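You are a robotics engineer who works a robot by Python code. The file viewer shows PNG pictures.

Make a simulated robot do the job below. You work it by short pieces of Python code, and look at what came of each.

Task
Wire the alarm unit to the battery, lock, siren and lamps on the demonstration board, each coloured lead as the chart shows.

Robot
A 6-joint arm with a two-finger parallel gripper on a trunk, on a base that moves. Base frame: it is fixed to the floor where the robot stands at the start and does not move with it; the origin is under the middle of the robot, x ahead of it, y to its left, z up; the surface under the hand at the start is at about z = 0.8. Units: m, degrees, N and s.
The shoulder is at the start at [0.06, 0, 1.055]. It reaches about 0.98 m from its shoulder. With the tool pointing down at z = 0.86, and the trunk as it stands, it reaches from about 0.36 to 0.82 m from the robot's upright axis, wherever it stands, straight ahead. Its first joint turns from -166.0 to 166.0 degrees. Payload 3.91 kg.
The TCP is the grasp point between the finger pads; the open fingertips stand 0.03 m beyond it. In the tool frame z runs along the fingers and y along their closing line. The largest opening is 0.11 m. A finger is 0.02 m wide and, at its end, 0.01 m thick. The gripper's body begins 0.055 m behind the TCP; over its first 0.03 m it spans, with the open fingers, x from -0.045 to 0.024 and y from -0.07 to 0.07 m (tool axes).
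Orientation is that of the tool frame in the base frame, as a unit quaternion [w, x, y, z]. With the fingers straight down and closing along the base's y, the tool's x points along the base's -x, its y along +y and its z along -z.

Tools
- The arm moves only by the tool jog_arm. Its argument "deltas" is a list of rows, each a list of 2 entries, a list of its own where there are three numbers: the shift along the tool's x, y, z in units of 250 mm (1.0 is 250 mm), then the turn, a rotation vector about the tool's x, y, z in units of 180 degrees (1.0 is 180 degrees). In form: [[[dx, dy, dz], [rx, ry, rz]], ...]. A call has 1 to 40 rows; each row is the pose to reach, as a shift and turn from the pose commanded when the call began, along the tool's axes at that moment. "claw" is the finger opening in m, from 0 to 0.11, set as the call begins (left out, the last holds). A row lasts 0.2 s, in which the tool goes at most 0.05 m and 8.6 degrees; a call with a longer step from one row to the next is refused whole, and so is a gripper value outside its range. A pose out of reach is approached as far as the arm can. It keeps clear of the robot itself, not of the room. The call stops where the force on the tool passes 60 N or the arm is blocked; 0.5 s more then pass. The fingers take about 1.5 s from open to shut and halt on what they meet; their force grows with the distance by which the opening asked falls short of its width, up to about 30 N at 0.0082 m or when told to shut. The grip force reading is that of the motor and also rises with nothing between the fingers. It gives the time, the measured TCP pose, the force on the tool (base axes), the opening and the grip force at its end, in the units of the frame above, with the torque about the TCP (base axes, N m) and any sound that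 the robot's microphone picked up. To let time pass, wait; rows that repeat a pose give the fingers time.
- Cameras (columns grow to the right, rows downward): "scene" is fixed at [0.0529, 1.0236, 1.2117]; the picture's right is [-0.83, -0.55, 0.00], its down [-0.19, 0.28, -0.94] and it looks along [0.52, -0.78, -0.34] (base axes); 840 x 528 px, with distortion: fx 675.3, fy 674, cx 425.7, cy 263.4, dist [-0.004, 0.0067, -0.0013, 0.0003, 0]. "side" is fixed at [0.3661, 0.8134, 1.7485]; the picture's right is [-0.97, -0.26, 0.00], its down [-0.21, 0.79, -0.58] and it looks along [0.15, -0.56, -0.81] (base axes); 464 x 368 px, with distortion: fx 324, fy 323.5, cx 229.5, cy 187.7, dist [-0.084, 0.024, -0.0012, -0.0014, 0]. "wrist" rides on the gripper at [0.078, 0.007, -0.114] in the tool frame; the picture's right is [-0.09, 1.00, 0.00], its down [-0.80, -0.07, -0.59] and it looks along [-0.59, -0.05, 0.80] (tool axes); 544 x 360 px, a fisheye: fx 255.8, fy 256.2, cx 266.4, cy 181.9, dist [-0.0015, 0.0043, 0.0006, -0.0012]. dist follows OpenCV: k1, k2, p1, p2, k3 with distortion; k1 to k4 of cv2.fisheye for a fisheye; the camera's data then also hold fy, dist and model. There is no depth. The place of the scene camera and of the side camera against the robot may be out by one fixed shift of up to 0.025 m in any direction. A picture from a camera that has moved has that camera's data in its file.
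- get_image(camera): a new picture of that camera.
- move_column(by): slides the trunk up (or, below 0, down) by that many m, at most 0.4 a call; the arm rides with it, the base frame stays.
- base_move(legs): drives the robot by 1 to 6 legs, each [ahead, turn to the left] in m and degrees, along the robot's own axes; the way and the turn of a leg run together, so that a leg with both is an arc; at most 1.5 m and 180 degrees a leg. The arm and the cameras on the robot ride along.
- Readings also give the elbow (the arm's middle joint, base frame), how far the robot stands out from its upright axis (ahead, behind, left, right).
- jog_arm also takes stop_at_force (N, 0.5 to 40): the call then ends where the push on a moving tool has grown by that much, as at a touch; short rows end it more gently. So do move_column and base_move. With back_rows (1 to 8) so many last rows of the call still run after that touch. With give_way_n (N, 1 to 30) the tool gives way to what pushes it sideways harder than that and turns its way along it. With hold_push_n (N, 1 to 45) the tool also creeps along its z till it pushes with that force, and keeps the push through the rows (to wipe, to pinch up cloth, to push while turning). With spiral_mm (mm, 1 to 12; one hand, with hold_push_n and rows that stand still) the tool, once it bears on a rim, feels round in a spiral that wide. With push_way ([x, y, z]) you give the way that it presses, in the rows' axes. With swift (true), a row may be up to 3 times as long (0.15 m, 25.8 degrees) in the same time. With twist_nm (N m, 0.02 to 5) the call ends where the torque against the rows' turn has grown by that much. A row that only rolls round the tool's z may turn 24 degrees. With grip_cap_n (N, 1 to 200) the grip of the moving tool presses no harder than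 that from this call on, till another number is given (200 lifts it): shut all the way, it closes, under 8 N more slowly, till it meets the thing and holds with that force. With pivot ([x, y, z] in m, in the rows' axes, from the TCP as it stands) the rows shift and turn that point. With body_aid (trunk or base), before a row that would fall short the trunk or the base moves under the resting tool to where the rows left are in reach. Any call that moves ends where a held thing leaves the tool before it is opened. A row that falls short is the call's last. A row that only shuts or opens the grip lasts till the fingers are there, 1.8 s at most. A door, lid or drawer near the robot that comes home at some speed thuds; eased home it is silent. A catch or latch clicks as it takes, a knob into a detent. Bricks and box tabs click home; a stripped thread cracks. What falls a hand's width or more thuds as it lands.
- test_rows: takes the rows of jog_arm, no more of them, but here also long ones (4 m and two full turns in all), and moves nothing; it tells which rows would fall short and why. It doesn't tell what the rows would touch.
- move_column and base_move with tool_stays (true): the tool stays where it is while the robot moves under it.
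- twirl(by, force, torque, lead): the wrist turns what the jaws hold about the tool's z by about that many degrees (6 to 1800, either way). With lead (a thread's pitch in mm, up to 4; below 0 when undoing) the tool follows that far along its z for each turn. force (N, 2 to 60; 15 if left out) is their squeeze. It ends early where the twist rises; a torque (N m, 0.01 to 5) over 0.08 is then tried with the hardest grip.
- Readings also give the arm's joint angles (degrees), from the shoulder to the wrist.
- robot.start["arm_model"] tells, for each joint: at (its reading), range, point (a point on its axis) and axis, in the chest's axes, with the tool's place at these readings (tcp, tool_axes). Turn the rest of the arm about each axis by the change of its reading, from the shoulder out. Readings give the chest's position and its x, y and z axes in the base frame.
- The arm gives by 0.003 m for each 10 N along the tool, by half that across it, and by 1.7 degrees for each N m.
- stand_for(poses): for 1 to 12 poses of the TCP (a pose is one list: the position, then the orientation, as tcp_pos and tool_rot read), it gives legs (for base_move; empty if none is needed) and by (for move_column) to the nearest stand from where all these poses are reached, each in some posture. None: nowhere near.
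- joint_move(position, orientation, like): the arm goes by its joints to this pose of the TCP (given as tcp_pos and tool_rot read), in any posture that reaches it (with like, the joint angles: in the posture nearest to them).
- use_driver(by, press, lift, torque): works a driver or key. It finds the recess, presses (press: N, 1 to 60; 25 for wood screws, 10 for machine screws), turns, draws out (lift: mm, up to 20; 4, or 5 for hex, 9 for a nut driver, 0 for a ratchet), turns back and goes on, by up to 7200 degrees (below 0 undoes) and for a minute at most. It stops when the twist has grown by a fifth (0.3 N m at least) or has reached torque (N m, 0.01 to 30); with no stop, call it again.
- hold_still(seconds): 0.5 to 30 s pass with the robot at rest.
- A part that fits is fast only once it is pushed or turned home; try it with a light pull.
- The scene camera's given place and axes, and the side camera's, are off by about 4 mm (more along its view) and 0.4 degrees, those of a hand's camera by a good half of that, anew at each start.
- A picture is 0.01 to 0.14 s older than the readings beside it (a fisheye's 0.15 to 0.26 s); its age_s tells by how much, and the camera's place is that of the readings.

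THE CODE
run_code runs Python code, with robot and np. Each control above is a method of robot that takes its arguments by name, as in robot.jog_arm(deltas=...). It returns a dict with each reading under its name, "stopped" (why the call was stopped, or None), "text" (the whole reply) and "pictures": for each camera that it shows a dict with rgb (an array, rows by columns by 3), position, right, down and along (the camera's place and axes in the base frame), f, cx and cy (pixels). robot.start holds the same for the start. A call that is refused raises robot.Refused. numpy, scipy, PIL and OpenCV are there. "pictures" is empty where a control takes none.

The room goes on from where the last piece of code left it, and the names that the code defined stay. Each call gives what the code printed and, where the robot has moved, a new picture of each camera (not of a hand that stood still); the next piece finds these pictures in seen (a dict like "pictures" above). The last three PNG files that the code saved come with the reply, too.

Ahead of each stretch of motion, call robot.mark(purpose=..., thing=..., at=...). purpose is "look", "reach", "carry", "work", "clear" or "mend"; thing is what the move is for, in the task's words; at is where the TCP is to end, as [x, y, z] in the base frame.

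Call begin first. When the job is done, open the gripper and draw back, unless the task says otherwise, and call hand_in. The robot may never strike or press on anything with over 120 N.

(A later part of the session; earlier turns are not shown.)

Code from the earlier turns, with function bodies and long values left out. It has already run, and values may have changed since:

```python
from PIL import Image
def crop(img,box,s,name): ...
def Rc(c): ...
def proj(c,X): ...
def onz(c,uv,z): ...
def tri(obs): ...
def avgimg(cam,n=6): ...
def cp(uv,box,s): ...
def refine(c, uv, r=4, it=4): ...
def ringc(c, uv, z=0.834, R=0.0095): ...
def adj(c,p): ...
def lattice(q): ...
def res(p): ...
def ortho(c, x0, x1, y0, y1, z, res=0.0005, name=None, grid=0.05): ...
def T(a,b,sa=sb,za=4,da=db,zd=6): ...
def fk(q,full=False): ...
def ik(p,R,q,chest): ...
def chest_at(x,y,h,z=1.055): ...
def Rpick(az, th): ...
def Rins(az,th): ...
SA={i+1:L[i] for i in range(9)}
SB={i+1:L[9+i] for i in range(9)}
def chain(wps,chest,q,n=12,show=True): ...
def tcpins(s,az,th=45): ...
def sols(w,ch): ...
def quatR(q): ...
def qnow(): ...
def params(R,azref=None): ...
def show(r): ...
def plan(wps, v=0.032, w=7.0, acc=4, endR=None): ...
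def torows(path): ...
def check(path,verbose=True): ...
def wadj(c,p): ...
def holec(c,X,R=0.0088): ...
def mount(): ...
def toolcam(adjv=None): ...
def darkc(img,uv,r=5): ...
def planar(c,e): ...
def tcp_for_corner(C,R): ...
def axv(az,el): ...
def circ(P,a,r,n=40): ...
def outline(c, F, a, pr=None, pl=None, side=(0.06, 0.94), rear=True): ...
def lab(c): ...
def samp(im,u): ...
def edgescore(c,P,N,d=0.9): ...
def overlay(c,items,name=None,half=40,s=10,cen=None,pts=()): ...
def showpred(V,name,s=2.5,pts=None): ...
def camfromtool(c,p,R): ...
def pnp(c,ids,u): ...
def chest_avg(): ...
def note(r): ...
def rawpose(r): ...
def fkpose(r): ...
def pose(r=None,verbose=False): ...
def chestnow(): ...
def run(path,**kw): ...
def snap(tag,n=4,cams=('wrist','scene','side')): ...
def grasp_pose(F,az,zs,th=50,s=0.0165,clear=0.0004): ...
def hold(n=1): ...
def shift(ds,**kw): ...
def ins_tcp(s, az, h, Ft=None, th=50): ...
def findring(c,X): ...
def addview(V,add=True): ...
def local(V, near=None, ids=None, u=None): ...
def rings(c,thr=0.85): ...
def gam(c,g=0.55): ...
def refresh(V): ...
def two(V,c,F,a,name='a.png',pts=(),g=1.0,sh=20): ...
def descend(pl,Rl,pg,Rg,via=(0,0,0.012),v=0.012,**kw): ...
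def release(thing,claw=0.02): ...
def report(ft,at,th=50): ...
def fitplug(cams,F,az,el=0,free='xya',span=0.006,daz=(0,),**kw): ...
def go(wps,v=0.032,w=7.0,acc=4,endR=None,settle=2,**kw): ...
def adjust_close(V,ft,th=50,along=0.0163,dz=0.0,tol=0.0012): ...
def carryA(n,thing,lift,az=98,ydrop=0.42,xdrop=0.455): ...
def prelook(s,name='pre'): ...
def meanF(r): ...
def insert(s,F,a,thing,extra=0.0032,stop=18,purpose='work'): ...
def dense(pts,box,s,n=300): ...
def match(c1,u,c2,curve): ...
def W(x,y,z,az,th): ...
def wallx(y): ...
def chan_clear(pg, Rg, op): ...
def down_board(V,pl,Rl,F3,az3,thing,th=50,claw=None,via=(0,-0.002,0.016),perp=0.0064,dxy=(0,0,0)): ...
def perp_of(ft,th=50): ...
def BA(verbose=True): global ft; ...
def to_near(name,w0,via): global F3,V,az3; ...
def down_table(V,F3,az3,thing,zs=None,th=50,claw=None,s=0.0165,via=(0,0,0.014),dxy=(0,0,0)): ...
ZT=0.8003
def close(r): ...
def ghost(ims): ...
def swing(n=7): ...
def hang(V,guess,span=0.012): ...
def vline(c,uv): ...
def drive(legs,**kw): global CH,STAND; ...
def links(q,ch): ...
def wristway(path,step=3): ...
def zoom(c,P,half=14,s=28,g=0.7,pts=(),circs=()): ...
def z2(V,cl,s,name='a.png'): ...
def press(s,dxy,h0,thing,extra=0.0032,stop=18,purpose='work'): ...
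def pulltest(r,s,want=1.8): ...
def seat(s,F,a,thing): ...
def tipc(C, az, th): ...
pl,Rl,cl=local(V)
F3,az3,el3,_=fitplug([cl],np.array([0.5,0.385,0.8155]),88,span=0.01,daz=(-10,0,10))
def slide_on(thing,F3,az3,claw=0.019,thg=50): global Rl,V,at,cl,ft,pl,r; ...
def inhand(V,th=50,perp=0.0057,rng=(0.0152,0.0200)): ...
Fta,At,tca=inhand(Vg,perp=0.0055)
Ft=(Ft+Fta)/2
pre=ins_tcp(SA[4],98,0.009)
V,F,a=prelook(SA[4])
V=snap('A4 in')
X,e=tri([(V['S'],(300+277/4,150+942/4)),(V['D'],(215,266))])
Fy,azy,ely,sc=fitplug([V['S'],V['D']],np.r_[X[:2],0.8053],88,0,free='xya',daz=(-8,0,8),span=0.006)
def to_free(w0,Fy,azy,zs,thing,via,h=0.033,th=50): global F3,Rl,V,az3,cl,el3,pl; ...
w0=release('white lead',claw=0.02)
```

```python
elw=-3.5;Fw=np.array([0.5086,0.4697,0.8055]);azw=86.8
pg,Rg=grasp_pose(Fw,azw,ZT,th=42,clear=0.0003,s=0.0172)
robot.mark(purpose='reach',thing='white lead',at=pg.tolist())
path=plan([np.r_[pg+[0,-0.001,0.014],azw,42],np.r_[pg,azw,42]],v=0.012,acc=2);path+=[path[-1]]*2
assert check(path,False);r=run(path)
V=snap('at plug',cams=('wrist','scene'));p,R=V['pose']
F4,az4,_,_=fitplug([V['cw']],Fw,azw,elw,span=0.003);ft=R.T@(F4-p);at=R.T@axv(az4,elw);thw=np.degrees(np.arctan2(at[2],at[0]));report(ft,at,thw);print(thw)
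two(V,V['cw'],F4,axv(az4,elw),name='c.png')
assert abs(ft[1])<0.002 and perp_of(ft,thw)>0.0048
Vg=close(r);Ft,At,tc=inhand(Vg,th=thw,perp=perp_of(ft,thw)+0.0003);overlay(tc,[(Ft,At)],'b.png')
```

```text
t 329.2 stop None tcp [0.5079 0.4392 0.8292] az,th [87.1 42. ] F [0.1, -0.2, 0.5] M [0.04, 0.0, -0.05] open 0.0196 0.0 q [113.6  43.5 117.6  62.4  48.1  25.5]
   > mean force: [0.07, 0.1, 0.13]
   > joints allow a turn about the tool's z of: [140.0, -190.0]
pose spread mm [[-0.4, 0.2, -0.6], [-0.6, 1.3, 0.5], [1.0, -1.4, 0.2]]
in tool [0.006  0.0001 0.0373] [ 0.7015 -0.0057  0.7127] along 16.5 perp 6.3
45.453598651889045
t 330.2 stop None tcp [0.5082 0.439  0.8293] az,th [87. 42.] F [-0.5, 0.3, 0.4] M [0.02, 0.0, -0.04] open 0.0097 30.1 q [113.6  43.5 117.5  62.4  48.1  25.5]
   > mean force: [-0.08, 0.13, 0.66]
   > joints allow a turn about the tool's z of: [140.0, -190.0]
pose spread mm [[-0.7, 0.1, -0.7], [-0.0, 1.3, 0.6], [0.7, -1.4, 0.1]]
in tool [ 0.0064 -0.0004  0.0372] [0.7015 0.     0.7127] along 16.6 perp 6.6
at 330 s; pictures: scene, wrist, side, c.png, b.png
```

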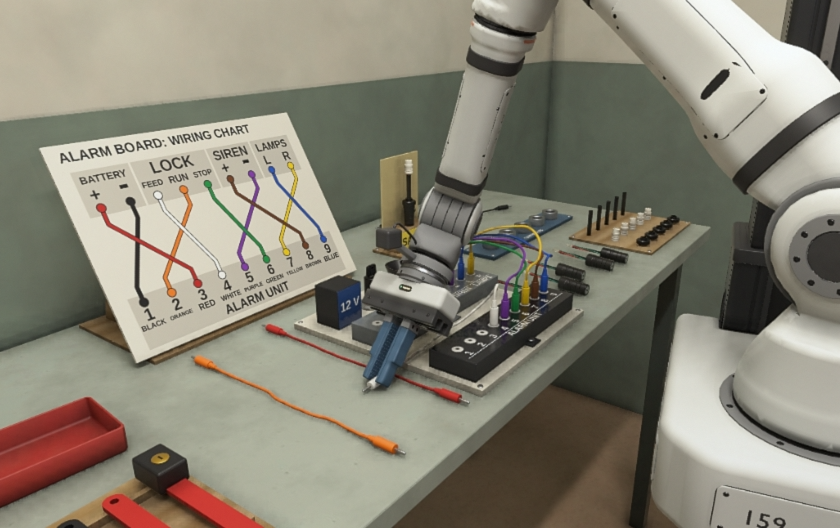

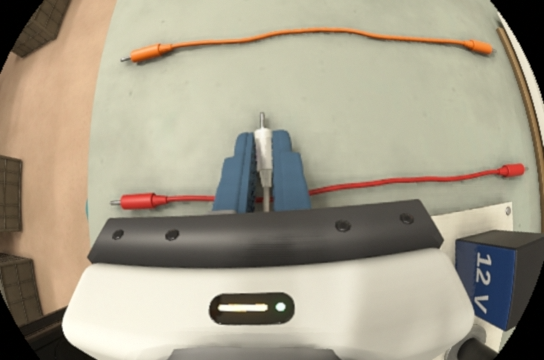

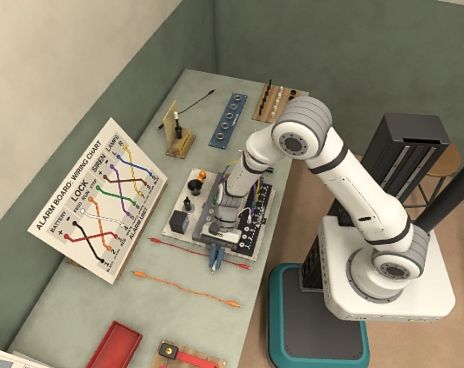

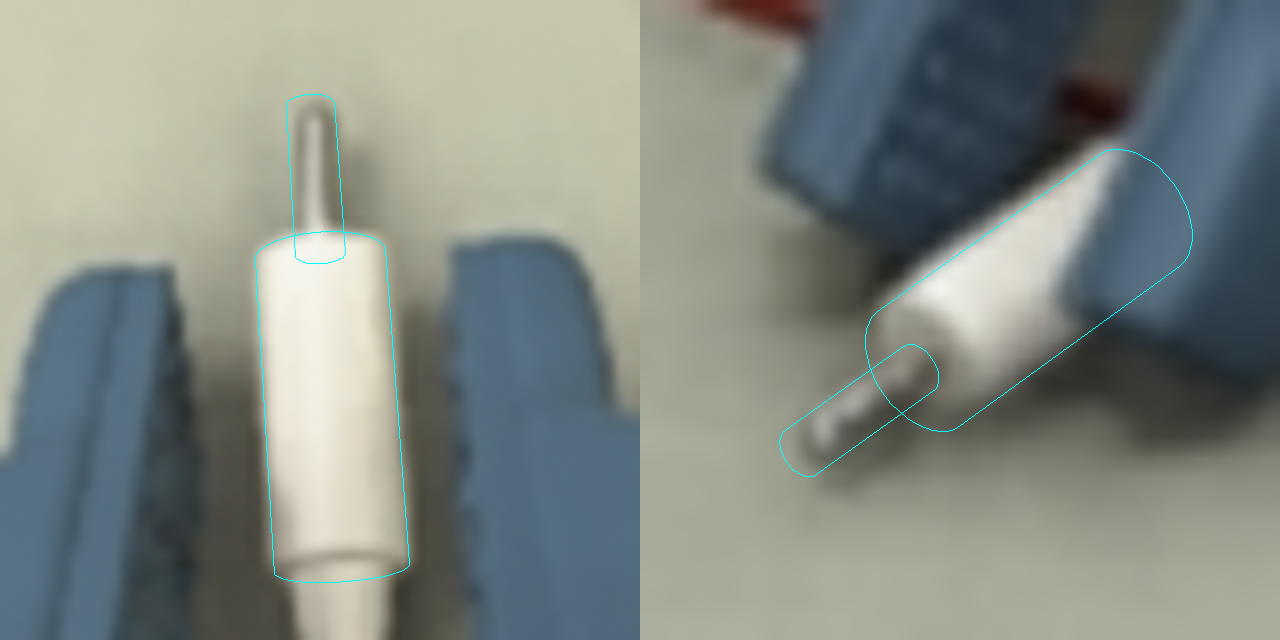

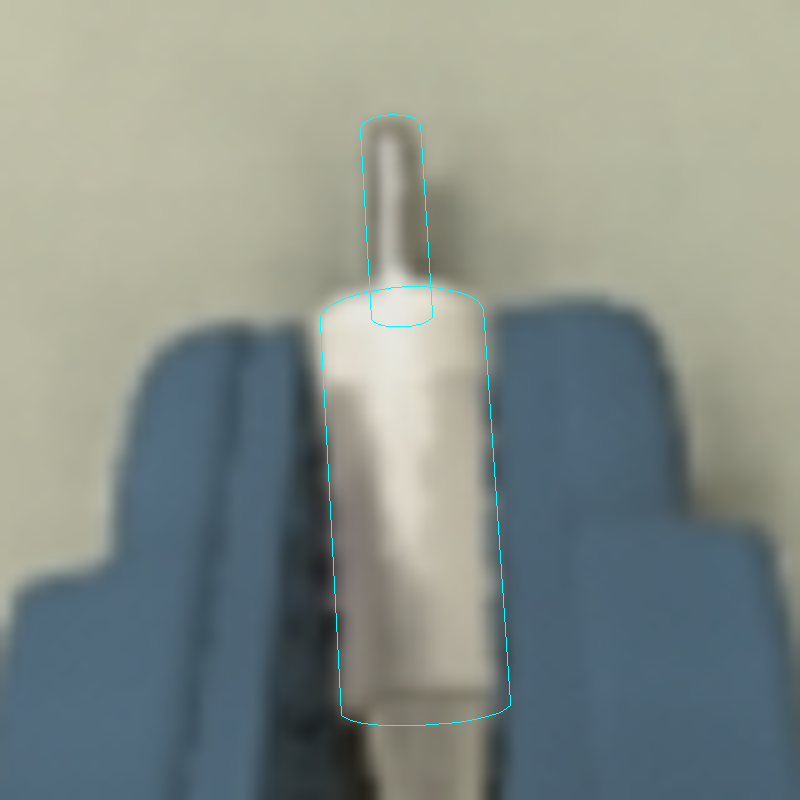

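```python
p,R=pose()
pre=ins_tcp(SB[3],83,0.009,th=thw);print(pre)
robot.mark(purpose='carry',thing='white lead',at=pre[:3].tolist())
r=go([np.r_[p+[0,-0.010,0.04],87,40],[0.538,0.378,0.938,85,-2],pre+[-0.003,0.008,0.025,0,6],pre])
V,F,a=prelook(SB[3])
z2(V,local(V)[2],SB[3]+[0,0,0.008],'c.png')
```

```text
[  0.5717   0.3349   0.89    83.     -44.5464]
rows 20 end q [ 93.  43. 102. -51.  61. 141.] min|J5| 40.0 max dq [ 2.  4.  2. 10.  4. 10.] bad [] err 0.0
t 334.4 stop None tcp [0.5702 0.335  0.8911] az,th [ 82.8 -44.2] F [-0.1, -0.5, 0.9] M [0.03, 0.03, -0.01] open 0.0097 29.9 q [ 93.1  43.1 102.5 -50.4  60.9 141.3]
   > mean force: [0.28, -0.19, -0.26]
   > joints allow a turn about the tool's z of: [30.0, -310.0]
pose spread mm [[0.0, 0.3, -0.9], [0.2, 1.3, 0.2], [-0.2, -1.7, 0.6]]
local corr mm [-0.13  0.12  0.29] deg [-0.    0.02  0.03] n 5 res 0.15
socket-tip mm [  1.8  -0.5 -10.2] [-0.0013  0.0057 -1.    ]
local corr mm [-0.13  0.12  0.29] deg [-0.    0.02  0.03] n 5 res 0.15
at 334 s; pictures: scene, wrist, side, a.png, b.png, c.png
```

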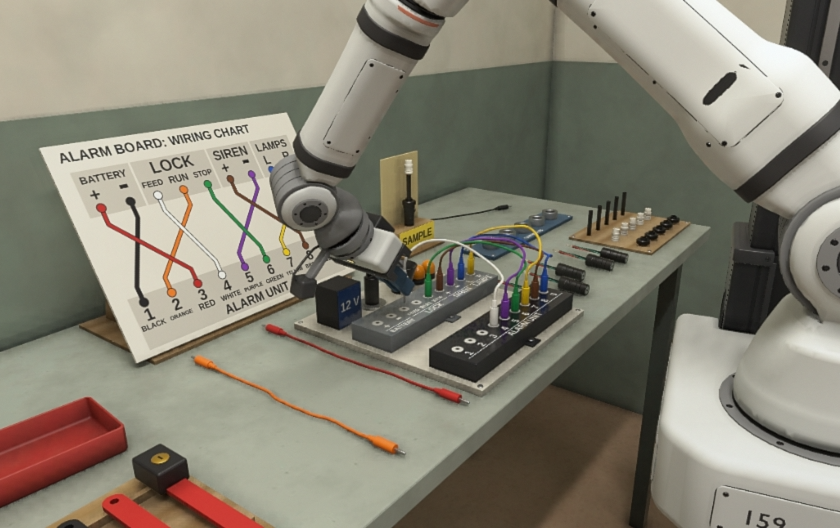

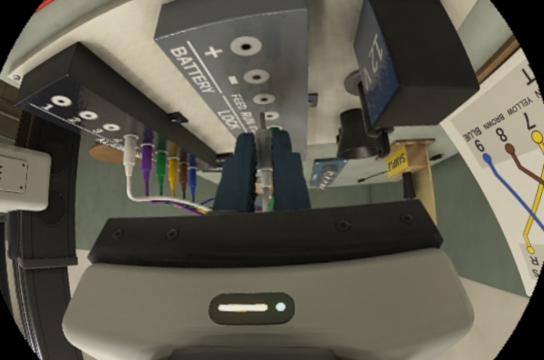

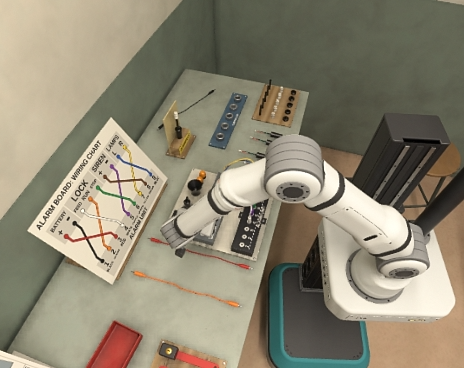

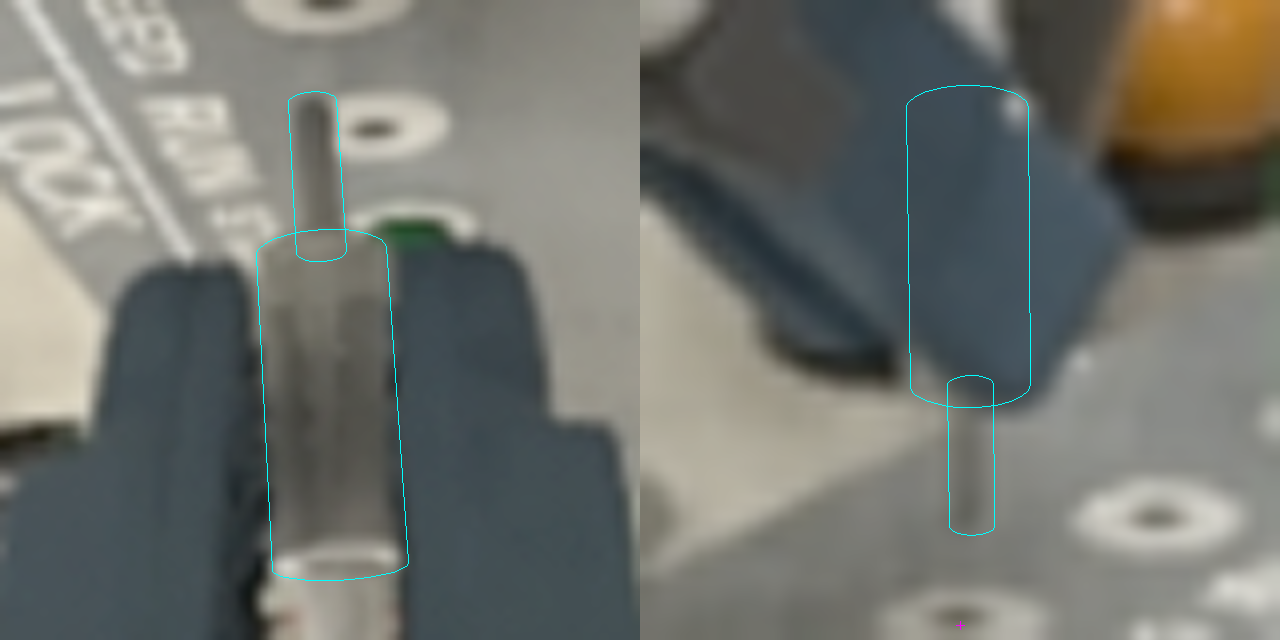

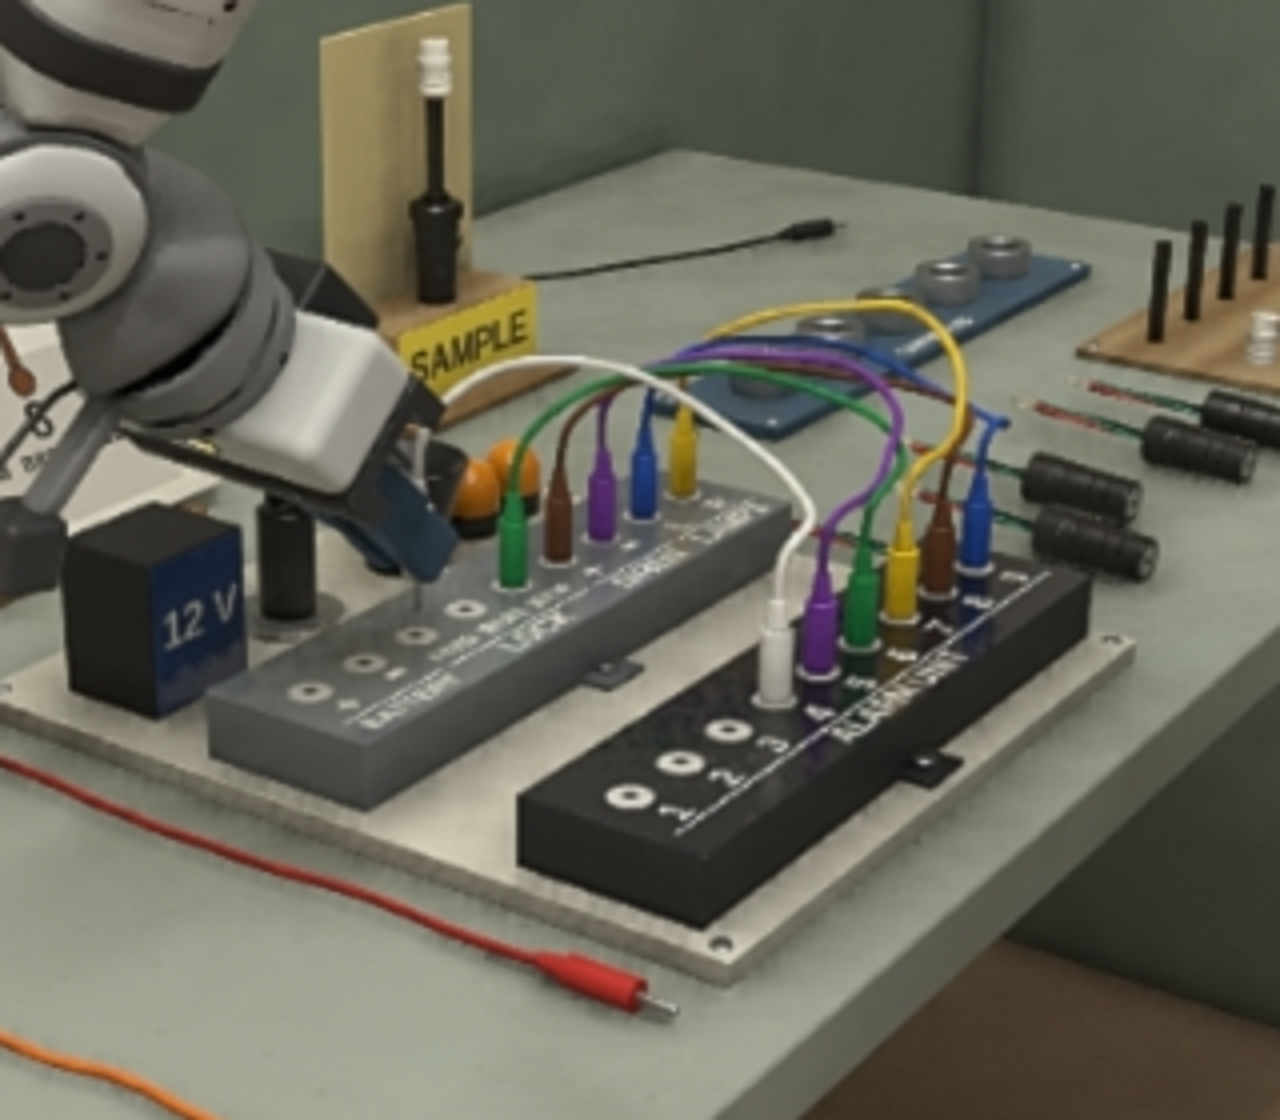

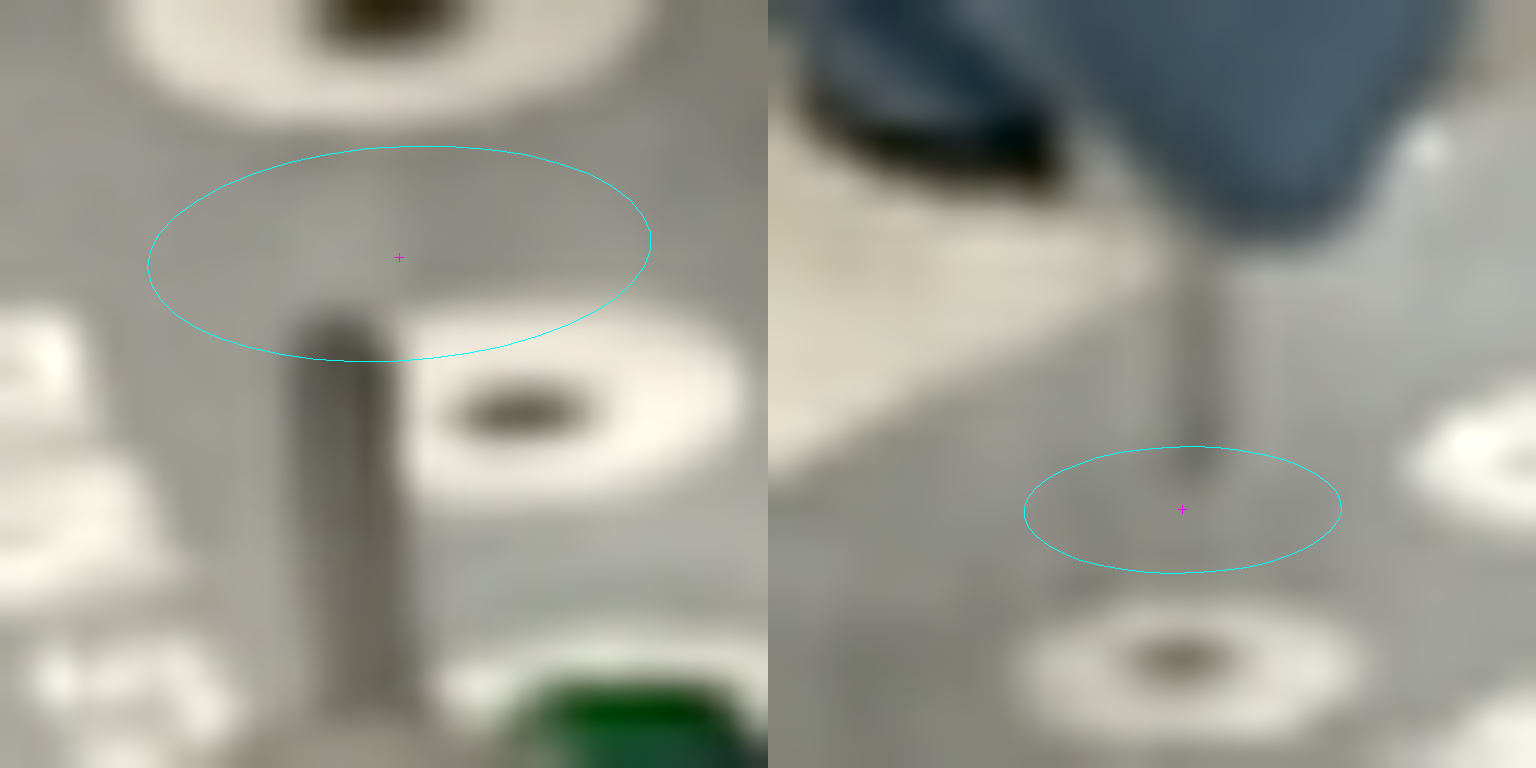

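```python
seat(SB[3],F+[0,0.0002,0],a,'white lead')
```

```text
t 336.7 stop None tcp [0.5721 0.334  0.8671] az,th [ 82.7 -44.7] F [-1.9, 1.2, 9.4] M [-0.19, 0.1, -0.05] open 0.0097 30.1 q [ 93.1  46.2 101.6 -51.5  60.  143.4]
   > mean force: [-2.03, 1.42, 9.11]
   > joints allow a turn about the tool's z of: [20.0, -310.0]
   > heard: snap
pose spread mm [[0.1, -0.2, -0.6], [0.2, 1.7, -0.4], [-0.3, -1.5, 1.0]]
local corr mm [-0.24  0.3   0.18] deg [ 0.01  0.01 -0.  ] n 3 res 0.37
face-socket mm [-0.1 -0.7 -0.2]
t 337.8 stop None tcp [0.5723 0.3339 0.867 ] az,th [ 82.7 -44.3] F [-1.2, 2.2, 1.1] M [0.04, 0.06, -0.04] open 0.0097 29.8 q [ 93.3  46.  101.7 -51.3  59.7 143.1]
   > mean force: [-1.53, 1.6, 0.69]
   > joints allow a turn about the tool's z of: [30.0, -310.0]
pose spread mm [[-0.1, -0.3, -0.3], [-0.1, 0.7, 0.3], [0.2, -0.4, 0.1]]
local corr mm [-0.25  0.17  0.46] deg [0.01 0.02 0.  ] n 3 res 0.3
face-socket mm [ 0.1 -0.6 -0.1]
at 338 s; pictures: scene, wrist, side, a.png
```

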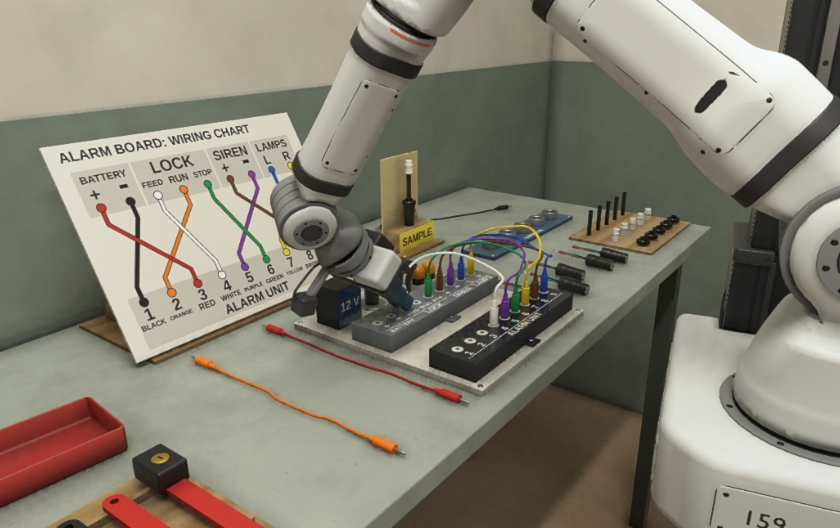

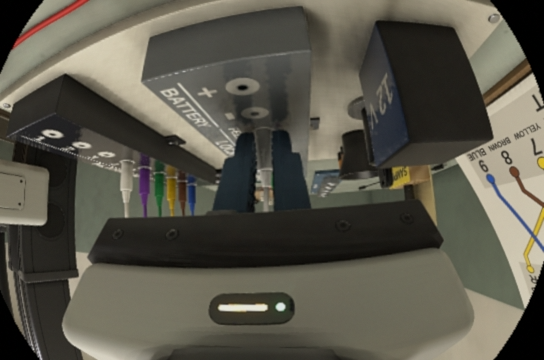

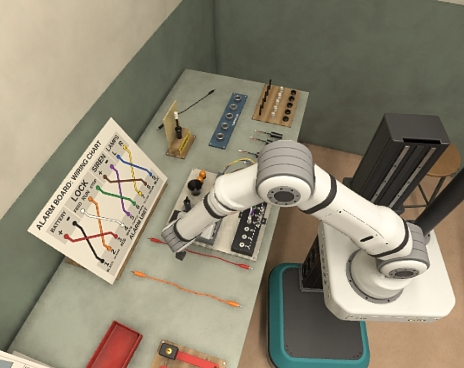

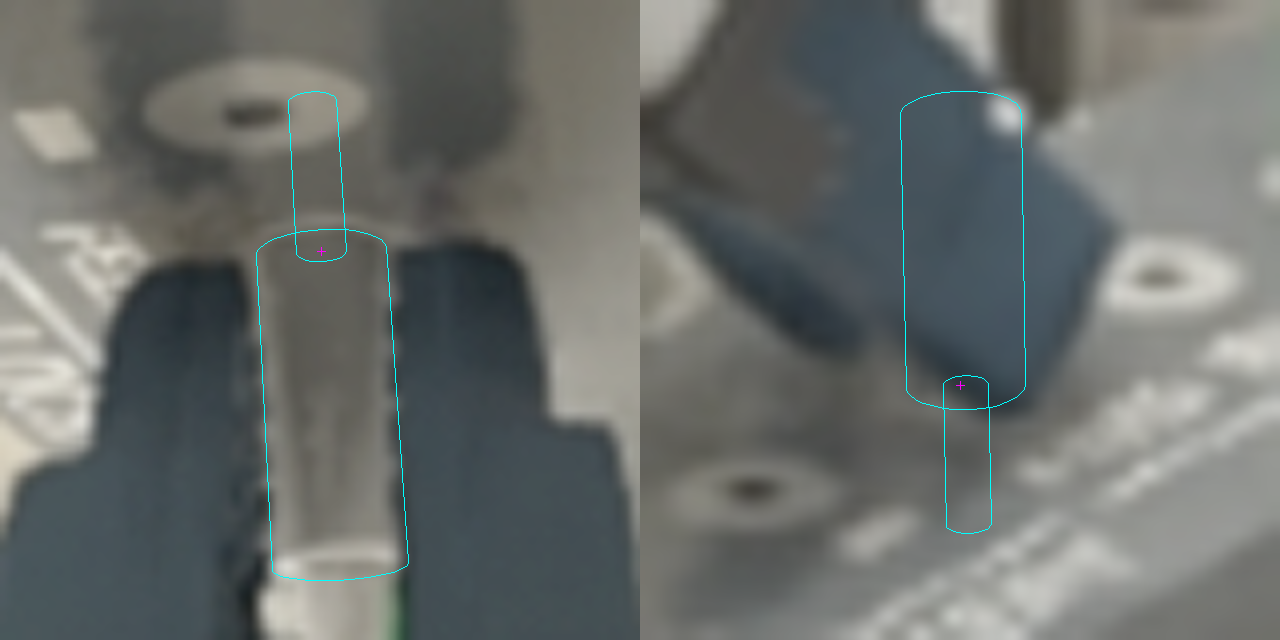

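```python
r=shift([[0,0,0.0012]]*4)
assert 'pop' not in r['text'] and meanF(r)[2]<-1
w0=release('white lead',claw=0.017)
to_near('red',w0,[[0.545,0.41,0.95,120,0],[0.47,0.428,0.91,168,42]])
```

```text
t 338.7 stop None tcp [0.5721 0.3339 0.8671] az,th [ 82.7 -44.2] F [-2.0, 2.2, -2.1] M [0.08, 0.08, -0.08] open 0.0097 29.7 q [ 93.3  45.9 101.8 -51.2  59.5 143. ]
   > mean force: [-1.2, 2.38, -2.28]
   > joints allow a turn about the tool's z of: [30.0, -310.0]
t 339.5 stop None tcp [0.572  0.3342 0.8683] az,th [ 82.7 -44.4] F [0.6, -0.5, 0.1] M [-0.01, 0.0, 0.0] open 0.0164 0.0 q [ 93.2  45.9 101.9 -51.6  59.7 143.6]
   > joints allow a turn about the tool's z of: [30.0, -310.0]
rows 27 end q [ 99.  49. 100.   4.  81.   3.] min|J5| 41.0 max dq [ 2.  4.  2.  7.  5. 12.] bad [] err 0.0
t 345.2 stop None tcp [0.4465 0.4307 0.861 ] az,th [177.2  50.1] F [0.0, 0.9, -0.6] M [-0.01, 0.0, 0.02] open 0.0164 0.1 q [98.8 49.  99.7  3.9 81.3  2.8]
   > mean force: [0.05, 0.02, 0.07]
   > joints allow a turn about the tool's z of: [170.0, -170.0]
pose spread mm [[0.2, -0.1, -0.4], [-0.4, 1.5, 0.6], [0.2, -1.4, -0.2]]
[0.4043 0.4324 0.8053] 177.2339855651472
at 345 s; pictures: scene, wrist, side, a.png, b.png
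```

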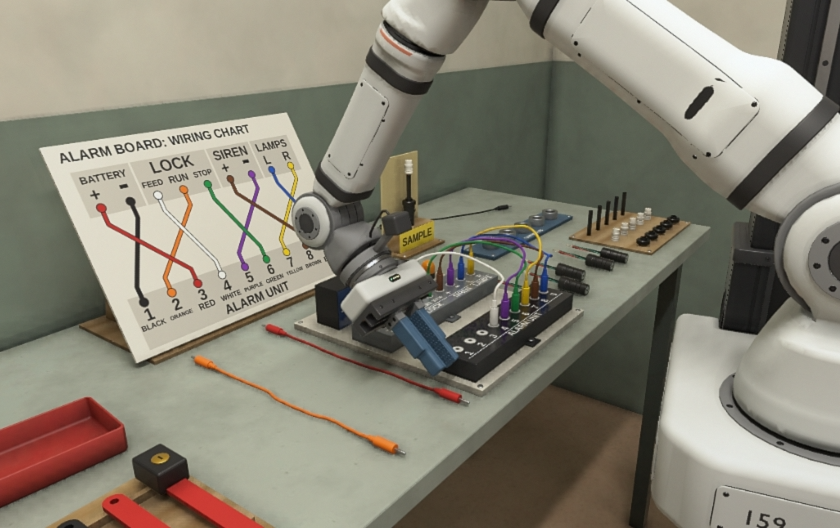

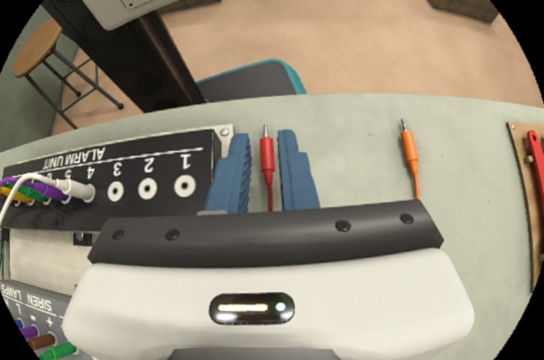

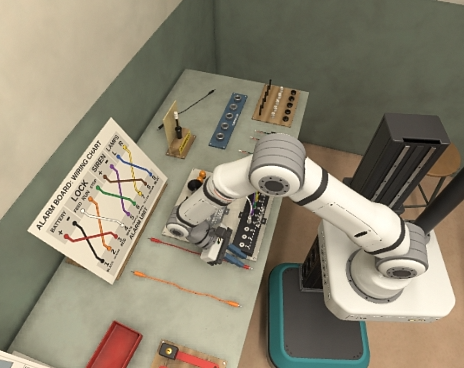

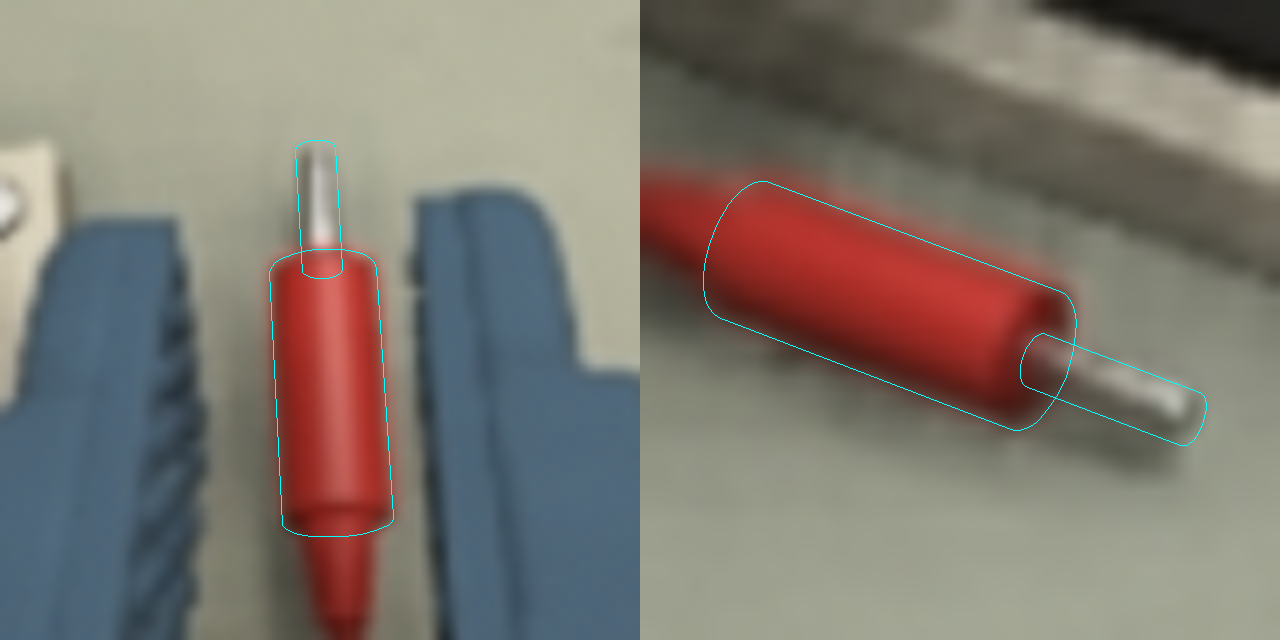

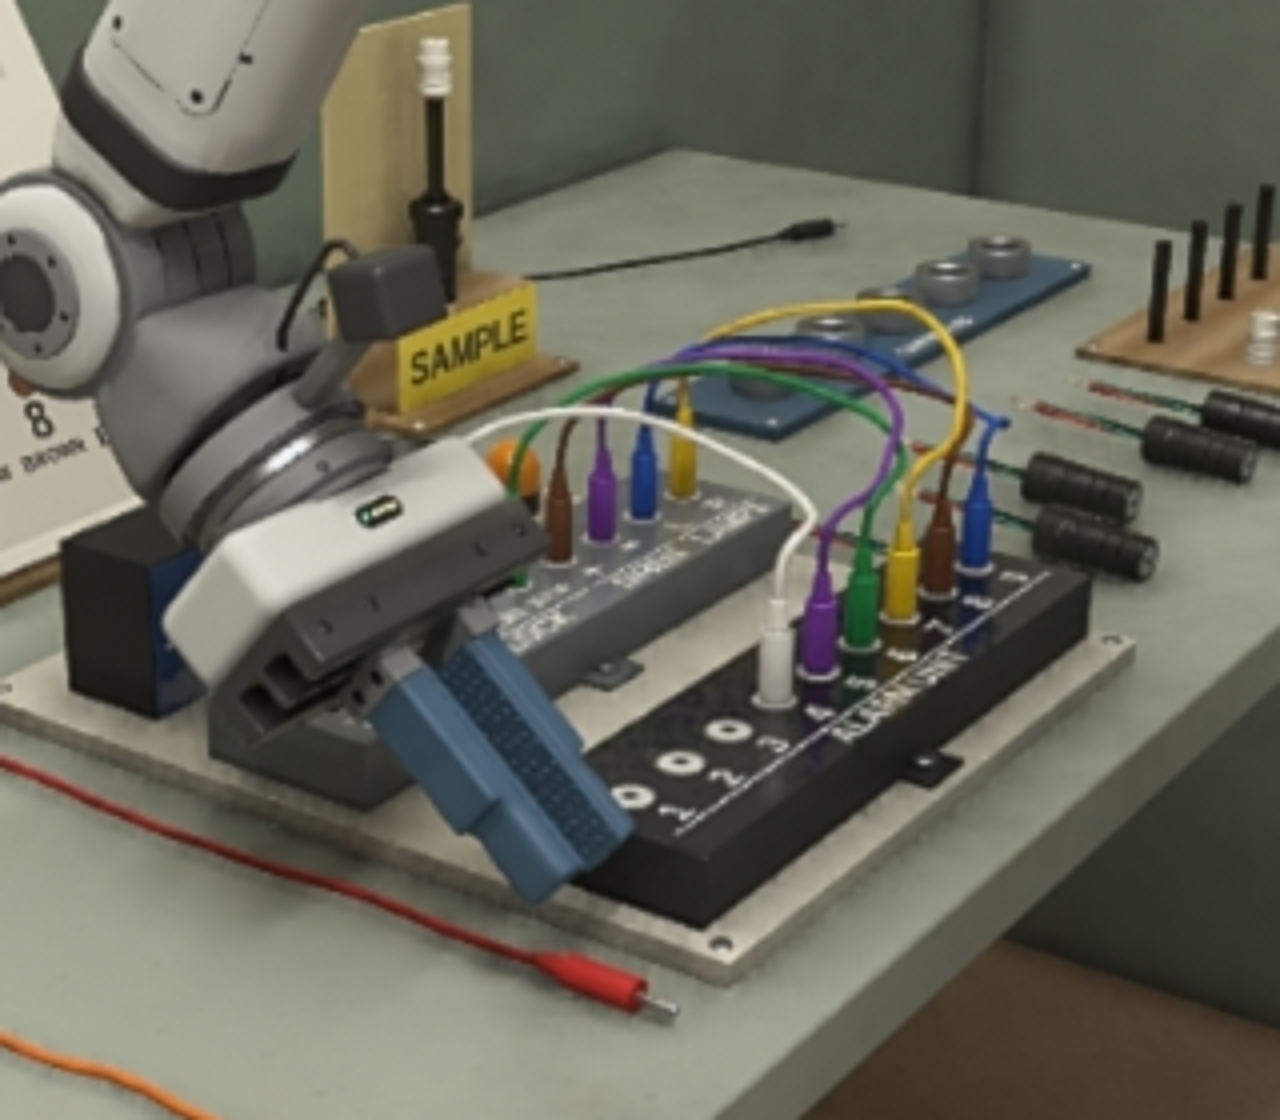

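```python
def close2(r,ft,th=50):
    # close, sinking the last bit if the fingertips still stand above the table
    f=meanF(r)[2];pp=perp_of(ft,th)
    dz=max(0,f-0.5)*0.00026 if f>1.5 else -max(0,0.005-pp)
    r=shift([[0,0,dz]]*(3 if abs(dz)>0.0002 else 1),claw=0.0);assert 0.0085<r['opening']<0.011
    return snap('grip',cams=('wrist','scene'))
V,ft,at,r=down_table(V,F3,az3,'red lead',th=50,dxy=(0.0005,0,0))
assert abs(ft[1])<0.002 and perp_of(ft)>0.0035
Vg=close2(r,ft);Ft,At,tc=inhand(Vg,perp=0.0056);overlay(tc,[(Ft,At)],'b.png')
```

```text
t 346.7 stop None tcp [0.4383 0.4315 0.8276] az,th [177.7  50. ] F [-0.3, -0.3, -0.6] M [0.01, -0.05, -0.02] open 0.0164 0.0 q [ 98.6  52.2 100.4   3.8  77.3   2.4]
   > mean force: [-0.35, -0.23, -0.34]
   > joints allow a turn about the tool's z of: [170.0, -170.0]
pose spread mm [[-0.9, 0.2, -0.5], [-0.1, 1.1, 0.4], [1.0, -1.2, 0.1]]
in tool [0.0051 0.0003 0.0408] [ 0.6425 -0.0012  0.7663] along 17.9 perp 4.6
target [0.4378 0.4308 0.8272] got [0.4383 0.4315 0.8276]
t 347.9 stop None tcp [0.4382 0.4315 0.8273] az,th [177.7  50.1] F [-1.5, -0.2, 0.4] M [0.01, -0.04, 0.03] open 0.0098 29.9 q [ 98.6  52.3 100.4   3.8  77.3   2.4]
   > mean force: [0.2, 0.48, 0.07]
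   > joints allow a turn about the tool's z of: [170.0, -170.0]
pose spread mm [[-0.7, 0.1, -0.4], [-0.4, 1.1, 0.1], [1.1, -1.2, 0.3]]
in tool [ 0.0055 -0.0002  0.0397] [0.6428 0.     0.766 ] along 17.4 perp 5.6
at 348 s; pictures: scene, wrist, side, c.png, b.png
```

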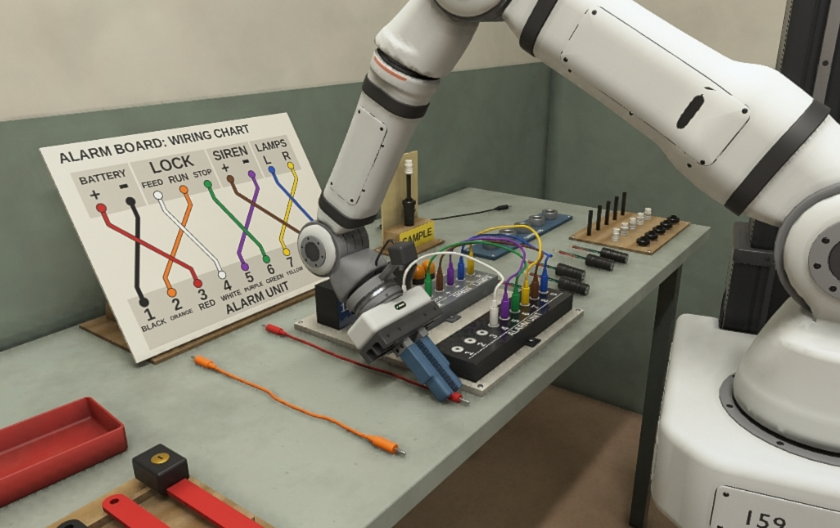

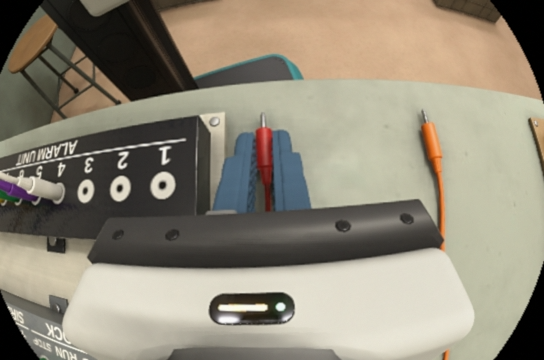

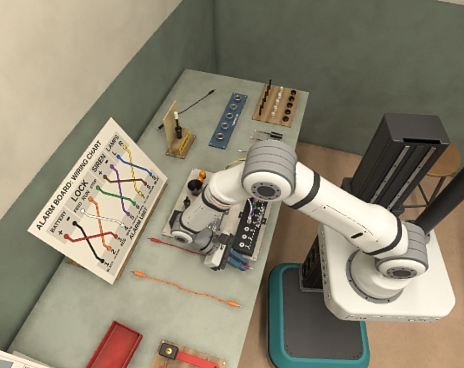

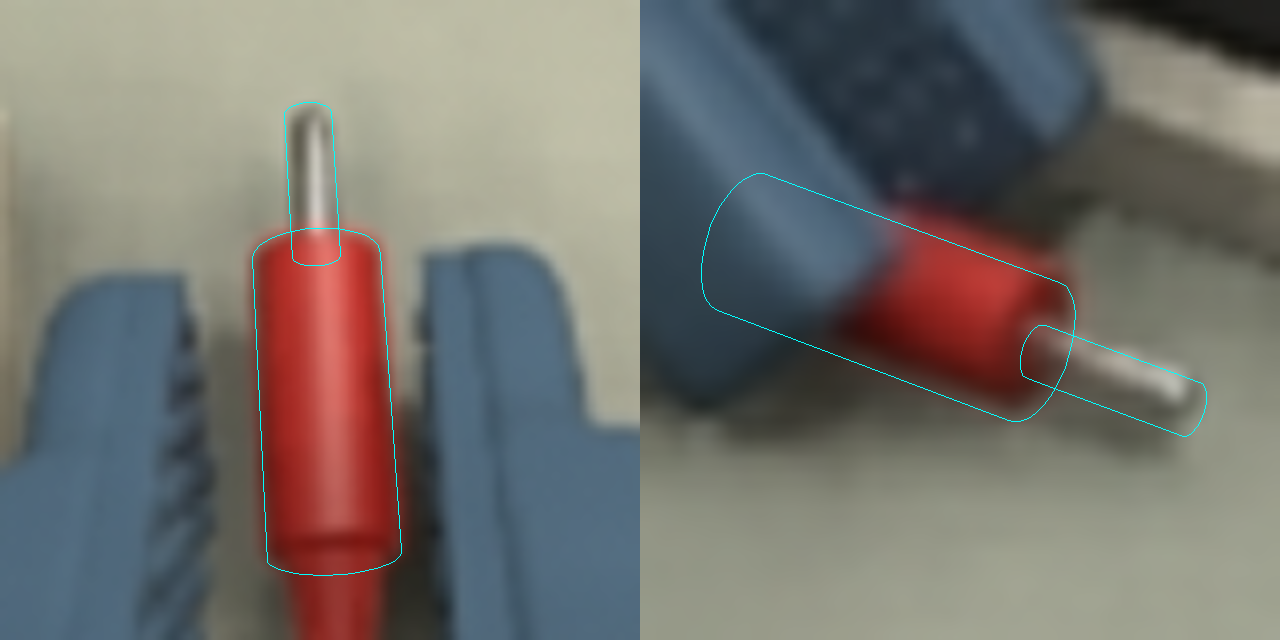

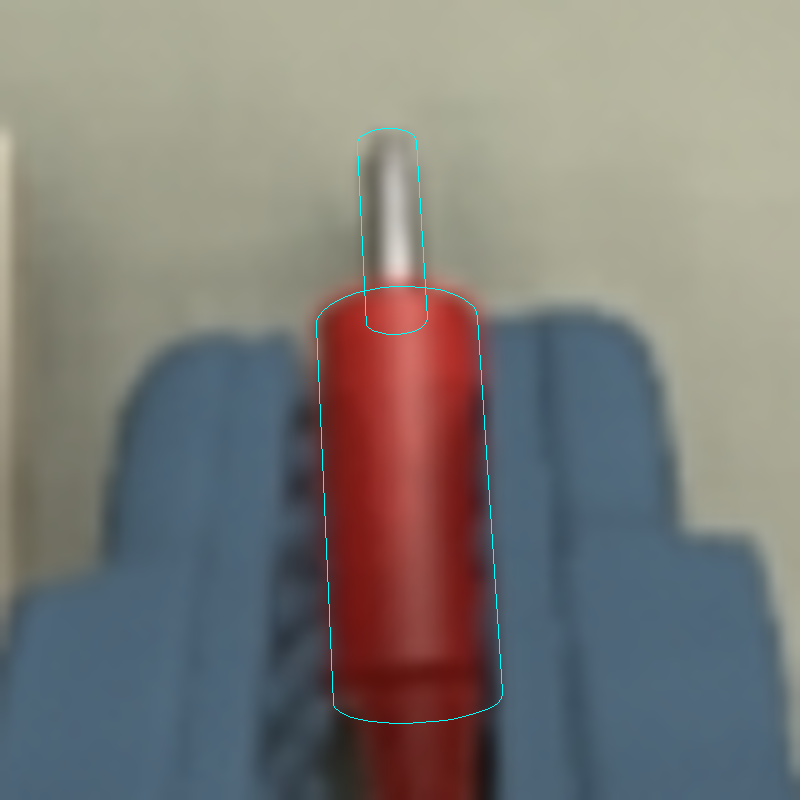

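```python
p,R=pose()
robot.mark(purpose='carry',thing='red lead',at=ins_tcp(SA[3],98,0.009)[:3].tolist())
r=go([np.r_[p+[0.006,0.003,0.04],177,48],[0.57,0.47,1.01,162,26],[0.595,0.51,1.115,142,7],[0.53,0.56,1.135,122,-8],[0.483,0.58,1.11,112,-14]],v=0.026,acc=5)
r=robot.hold_still(seconds=1.0);note(r)
fr=swing()
V=snap('red hover')
```

```text
rows 27 end q [ 73.  12. 104. -15.  66. 103.] min|J5| 66.0 max dq [ 3.  3.  4.  4.  3. 10.] bad [] err 0.0
t 353.4 stop None tcp [0.4829 0.5802 1.1108] az,th [111.8 -13.8] F [0.6, 0.9, -0.1] M [0.03, 0.03, 0.01] open 0.0098 29.5 q [ 72.5  12.1 104.  -15.1  66.3 103.3]
   > mean force: [-0.18, 0.19, -0.52]
   > joints allow a turn about the tool's z of: [70.0, -270.0]
pose spread mm [[-0.8, 0.8, -0.6], [0.1, 0.9, 0.2], [0.7, -1.7, 0.4]]
at 357 s; pictures: scene, wrist, side, a.png, b.png
```

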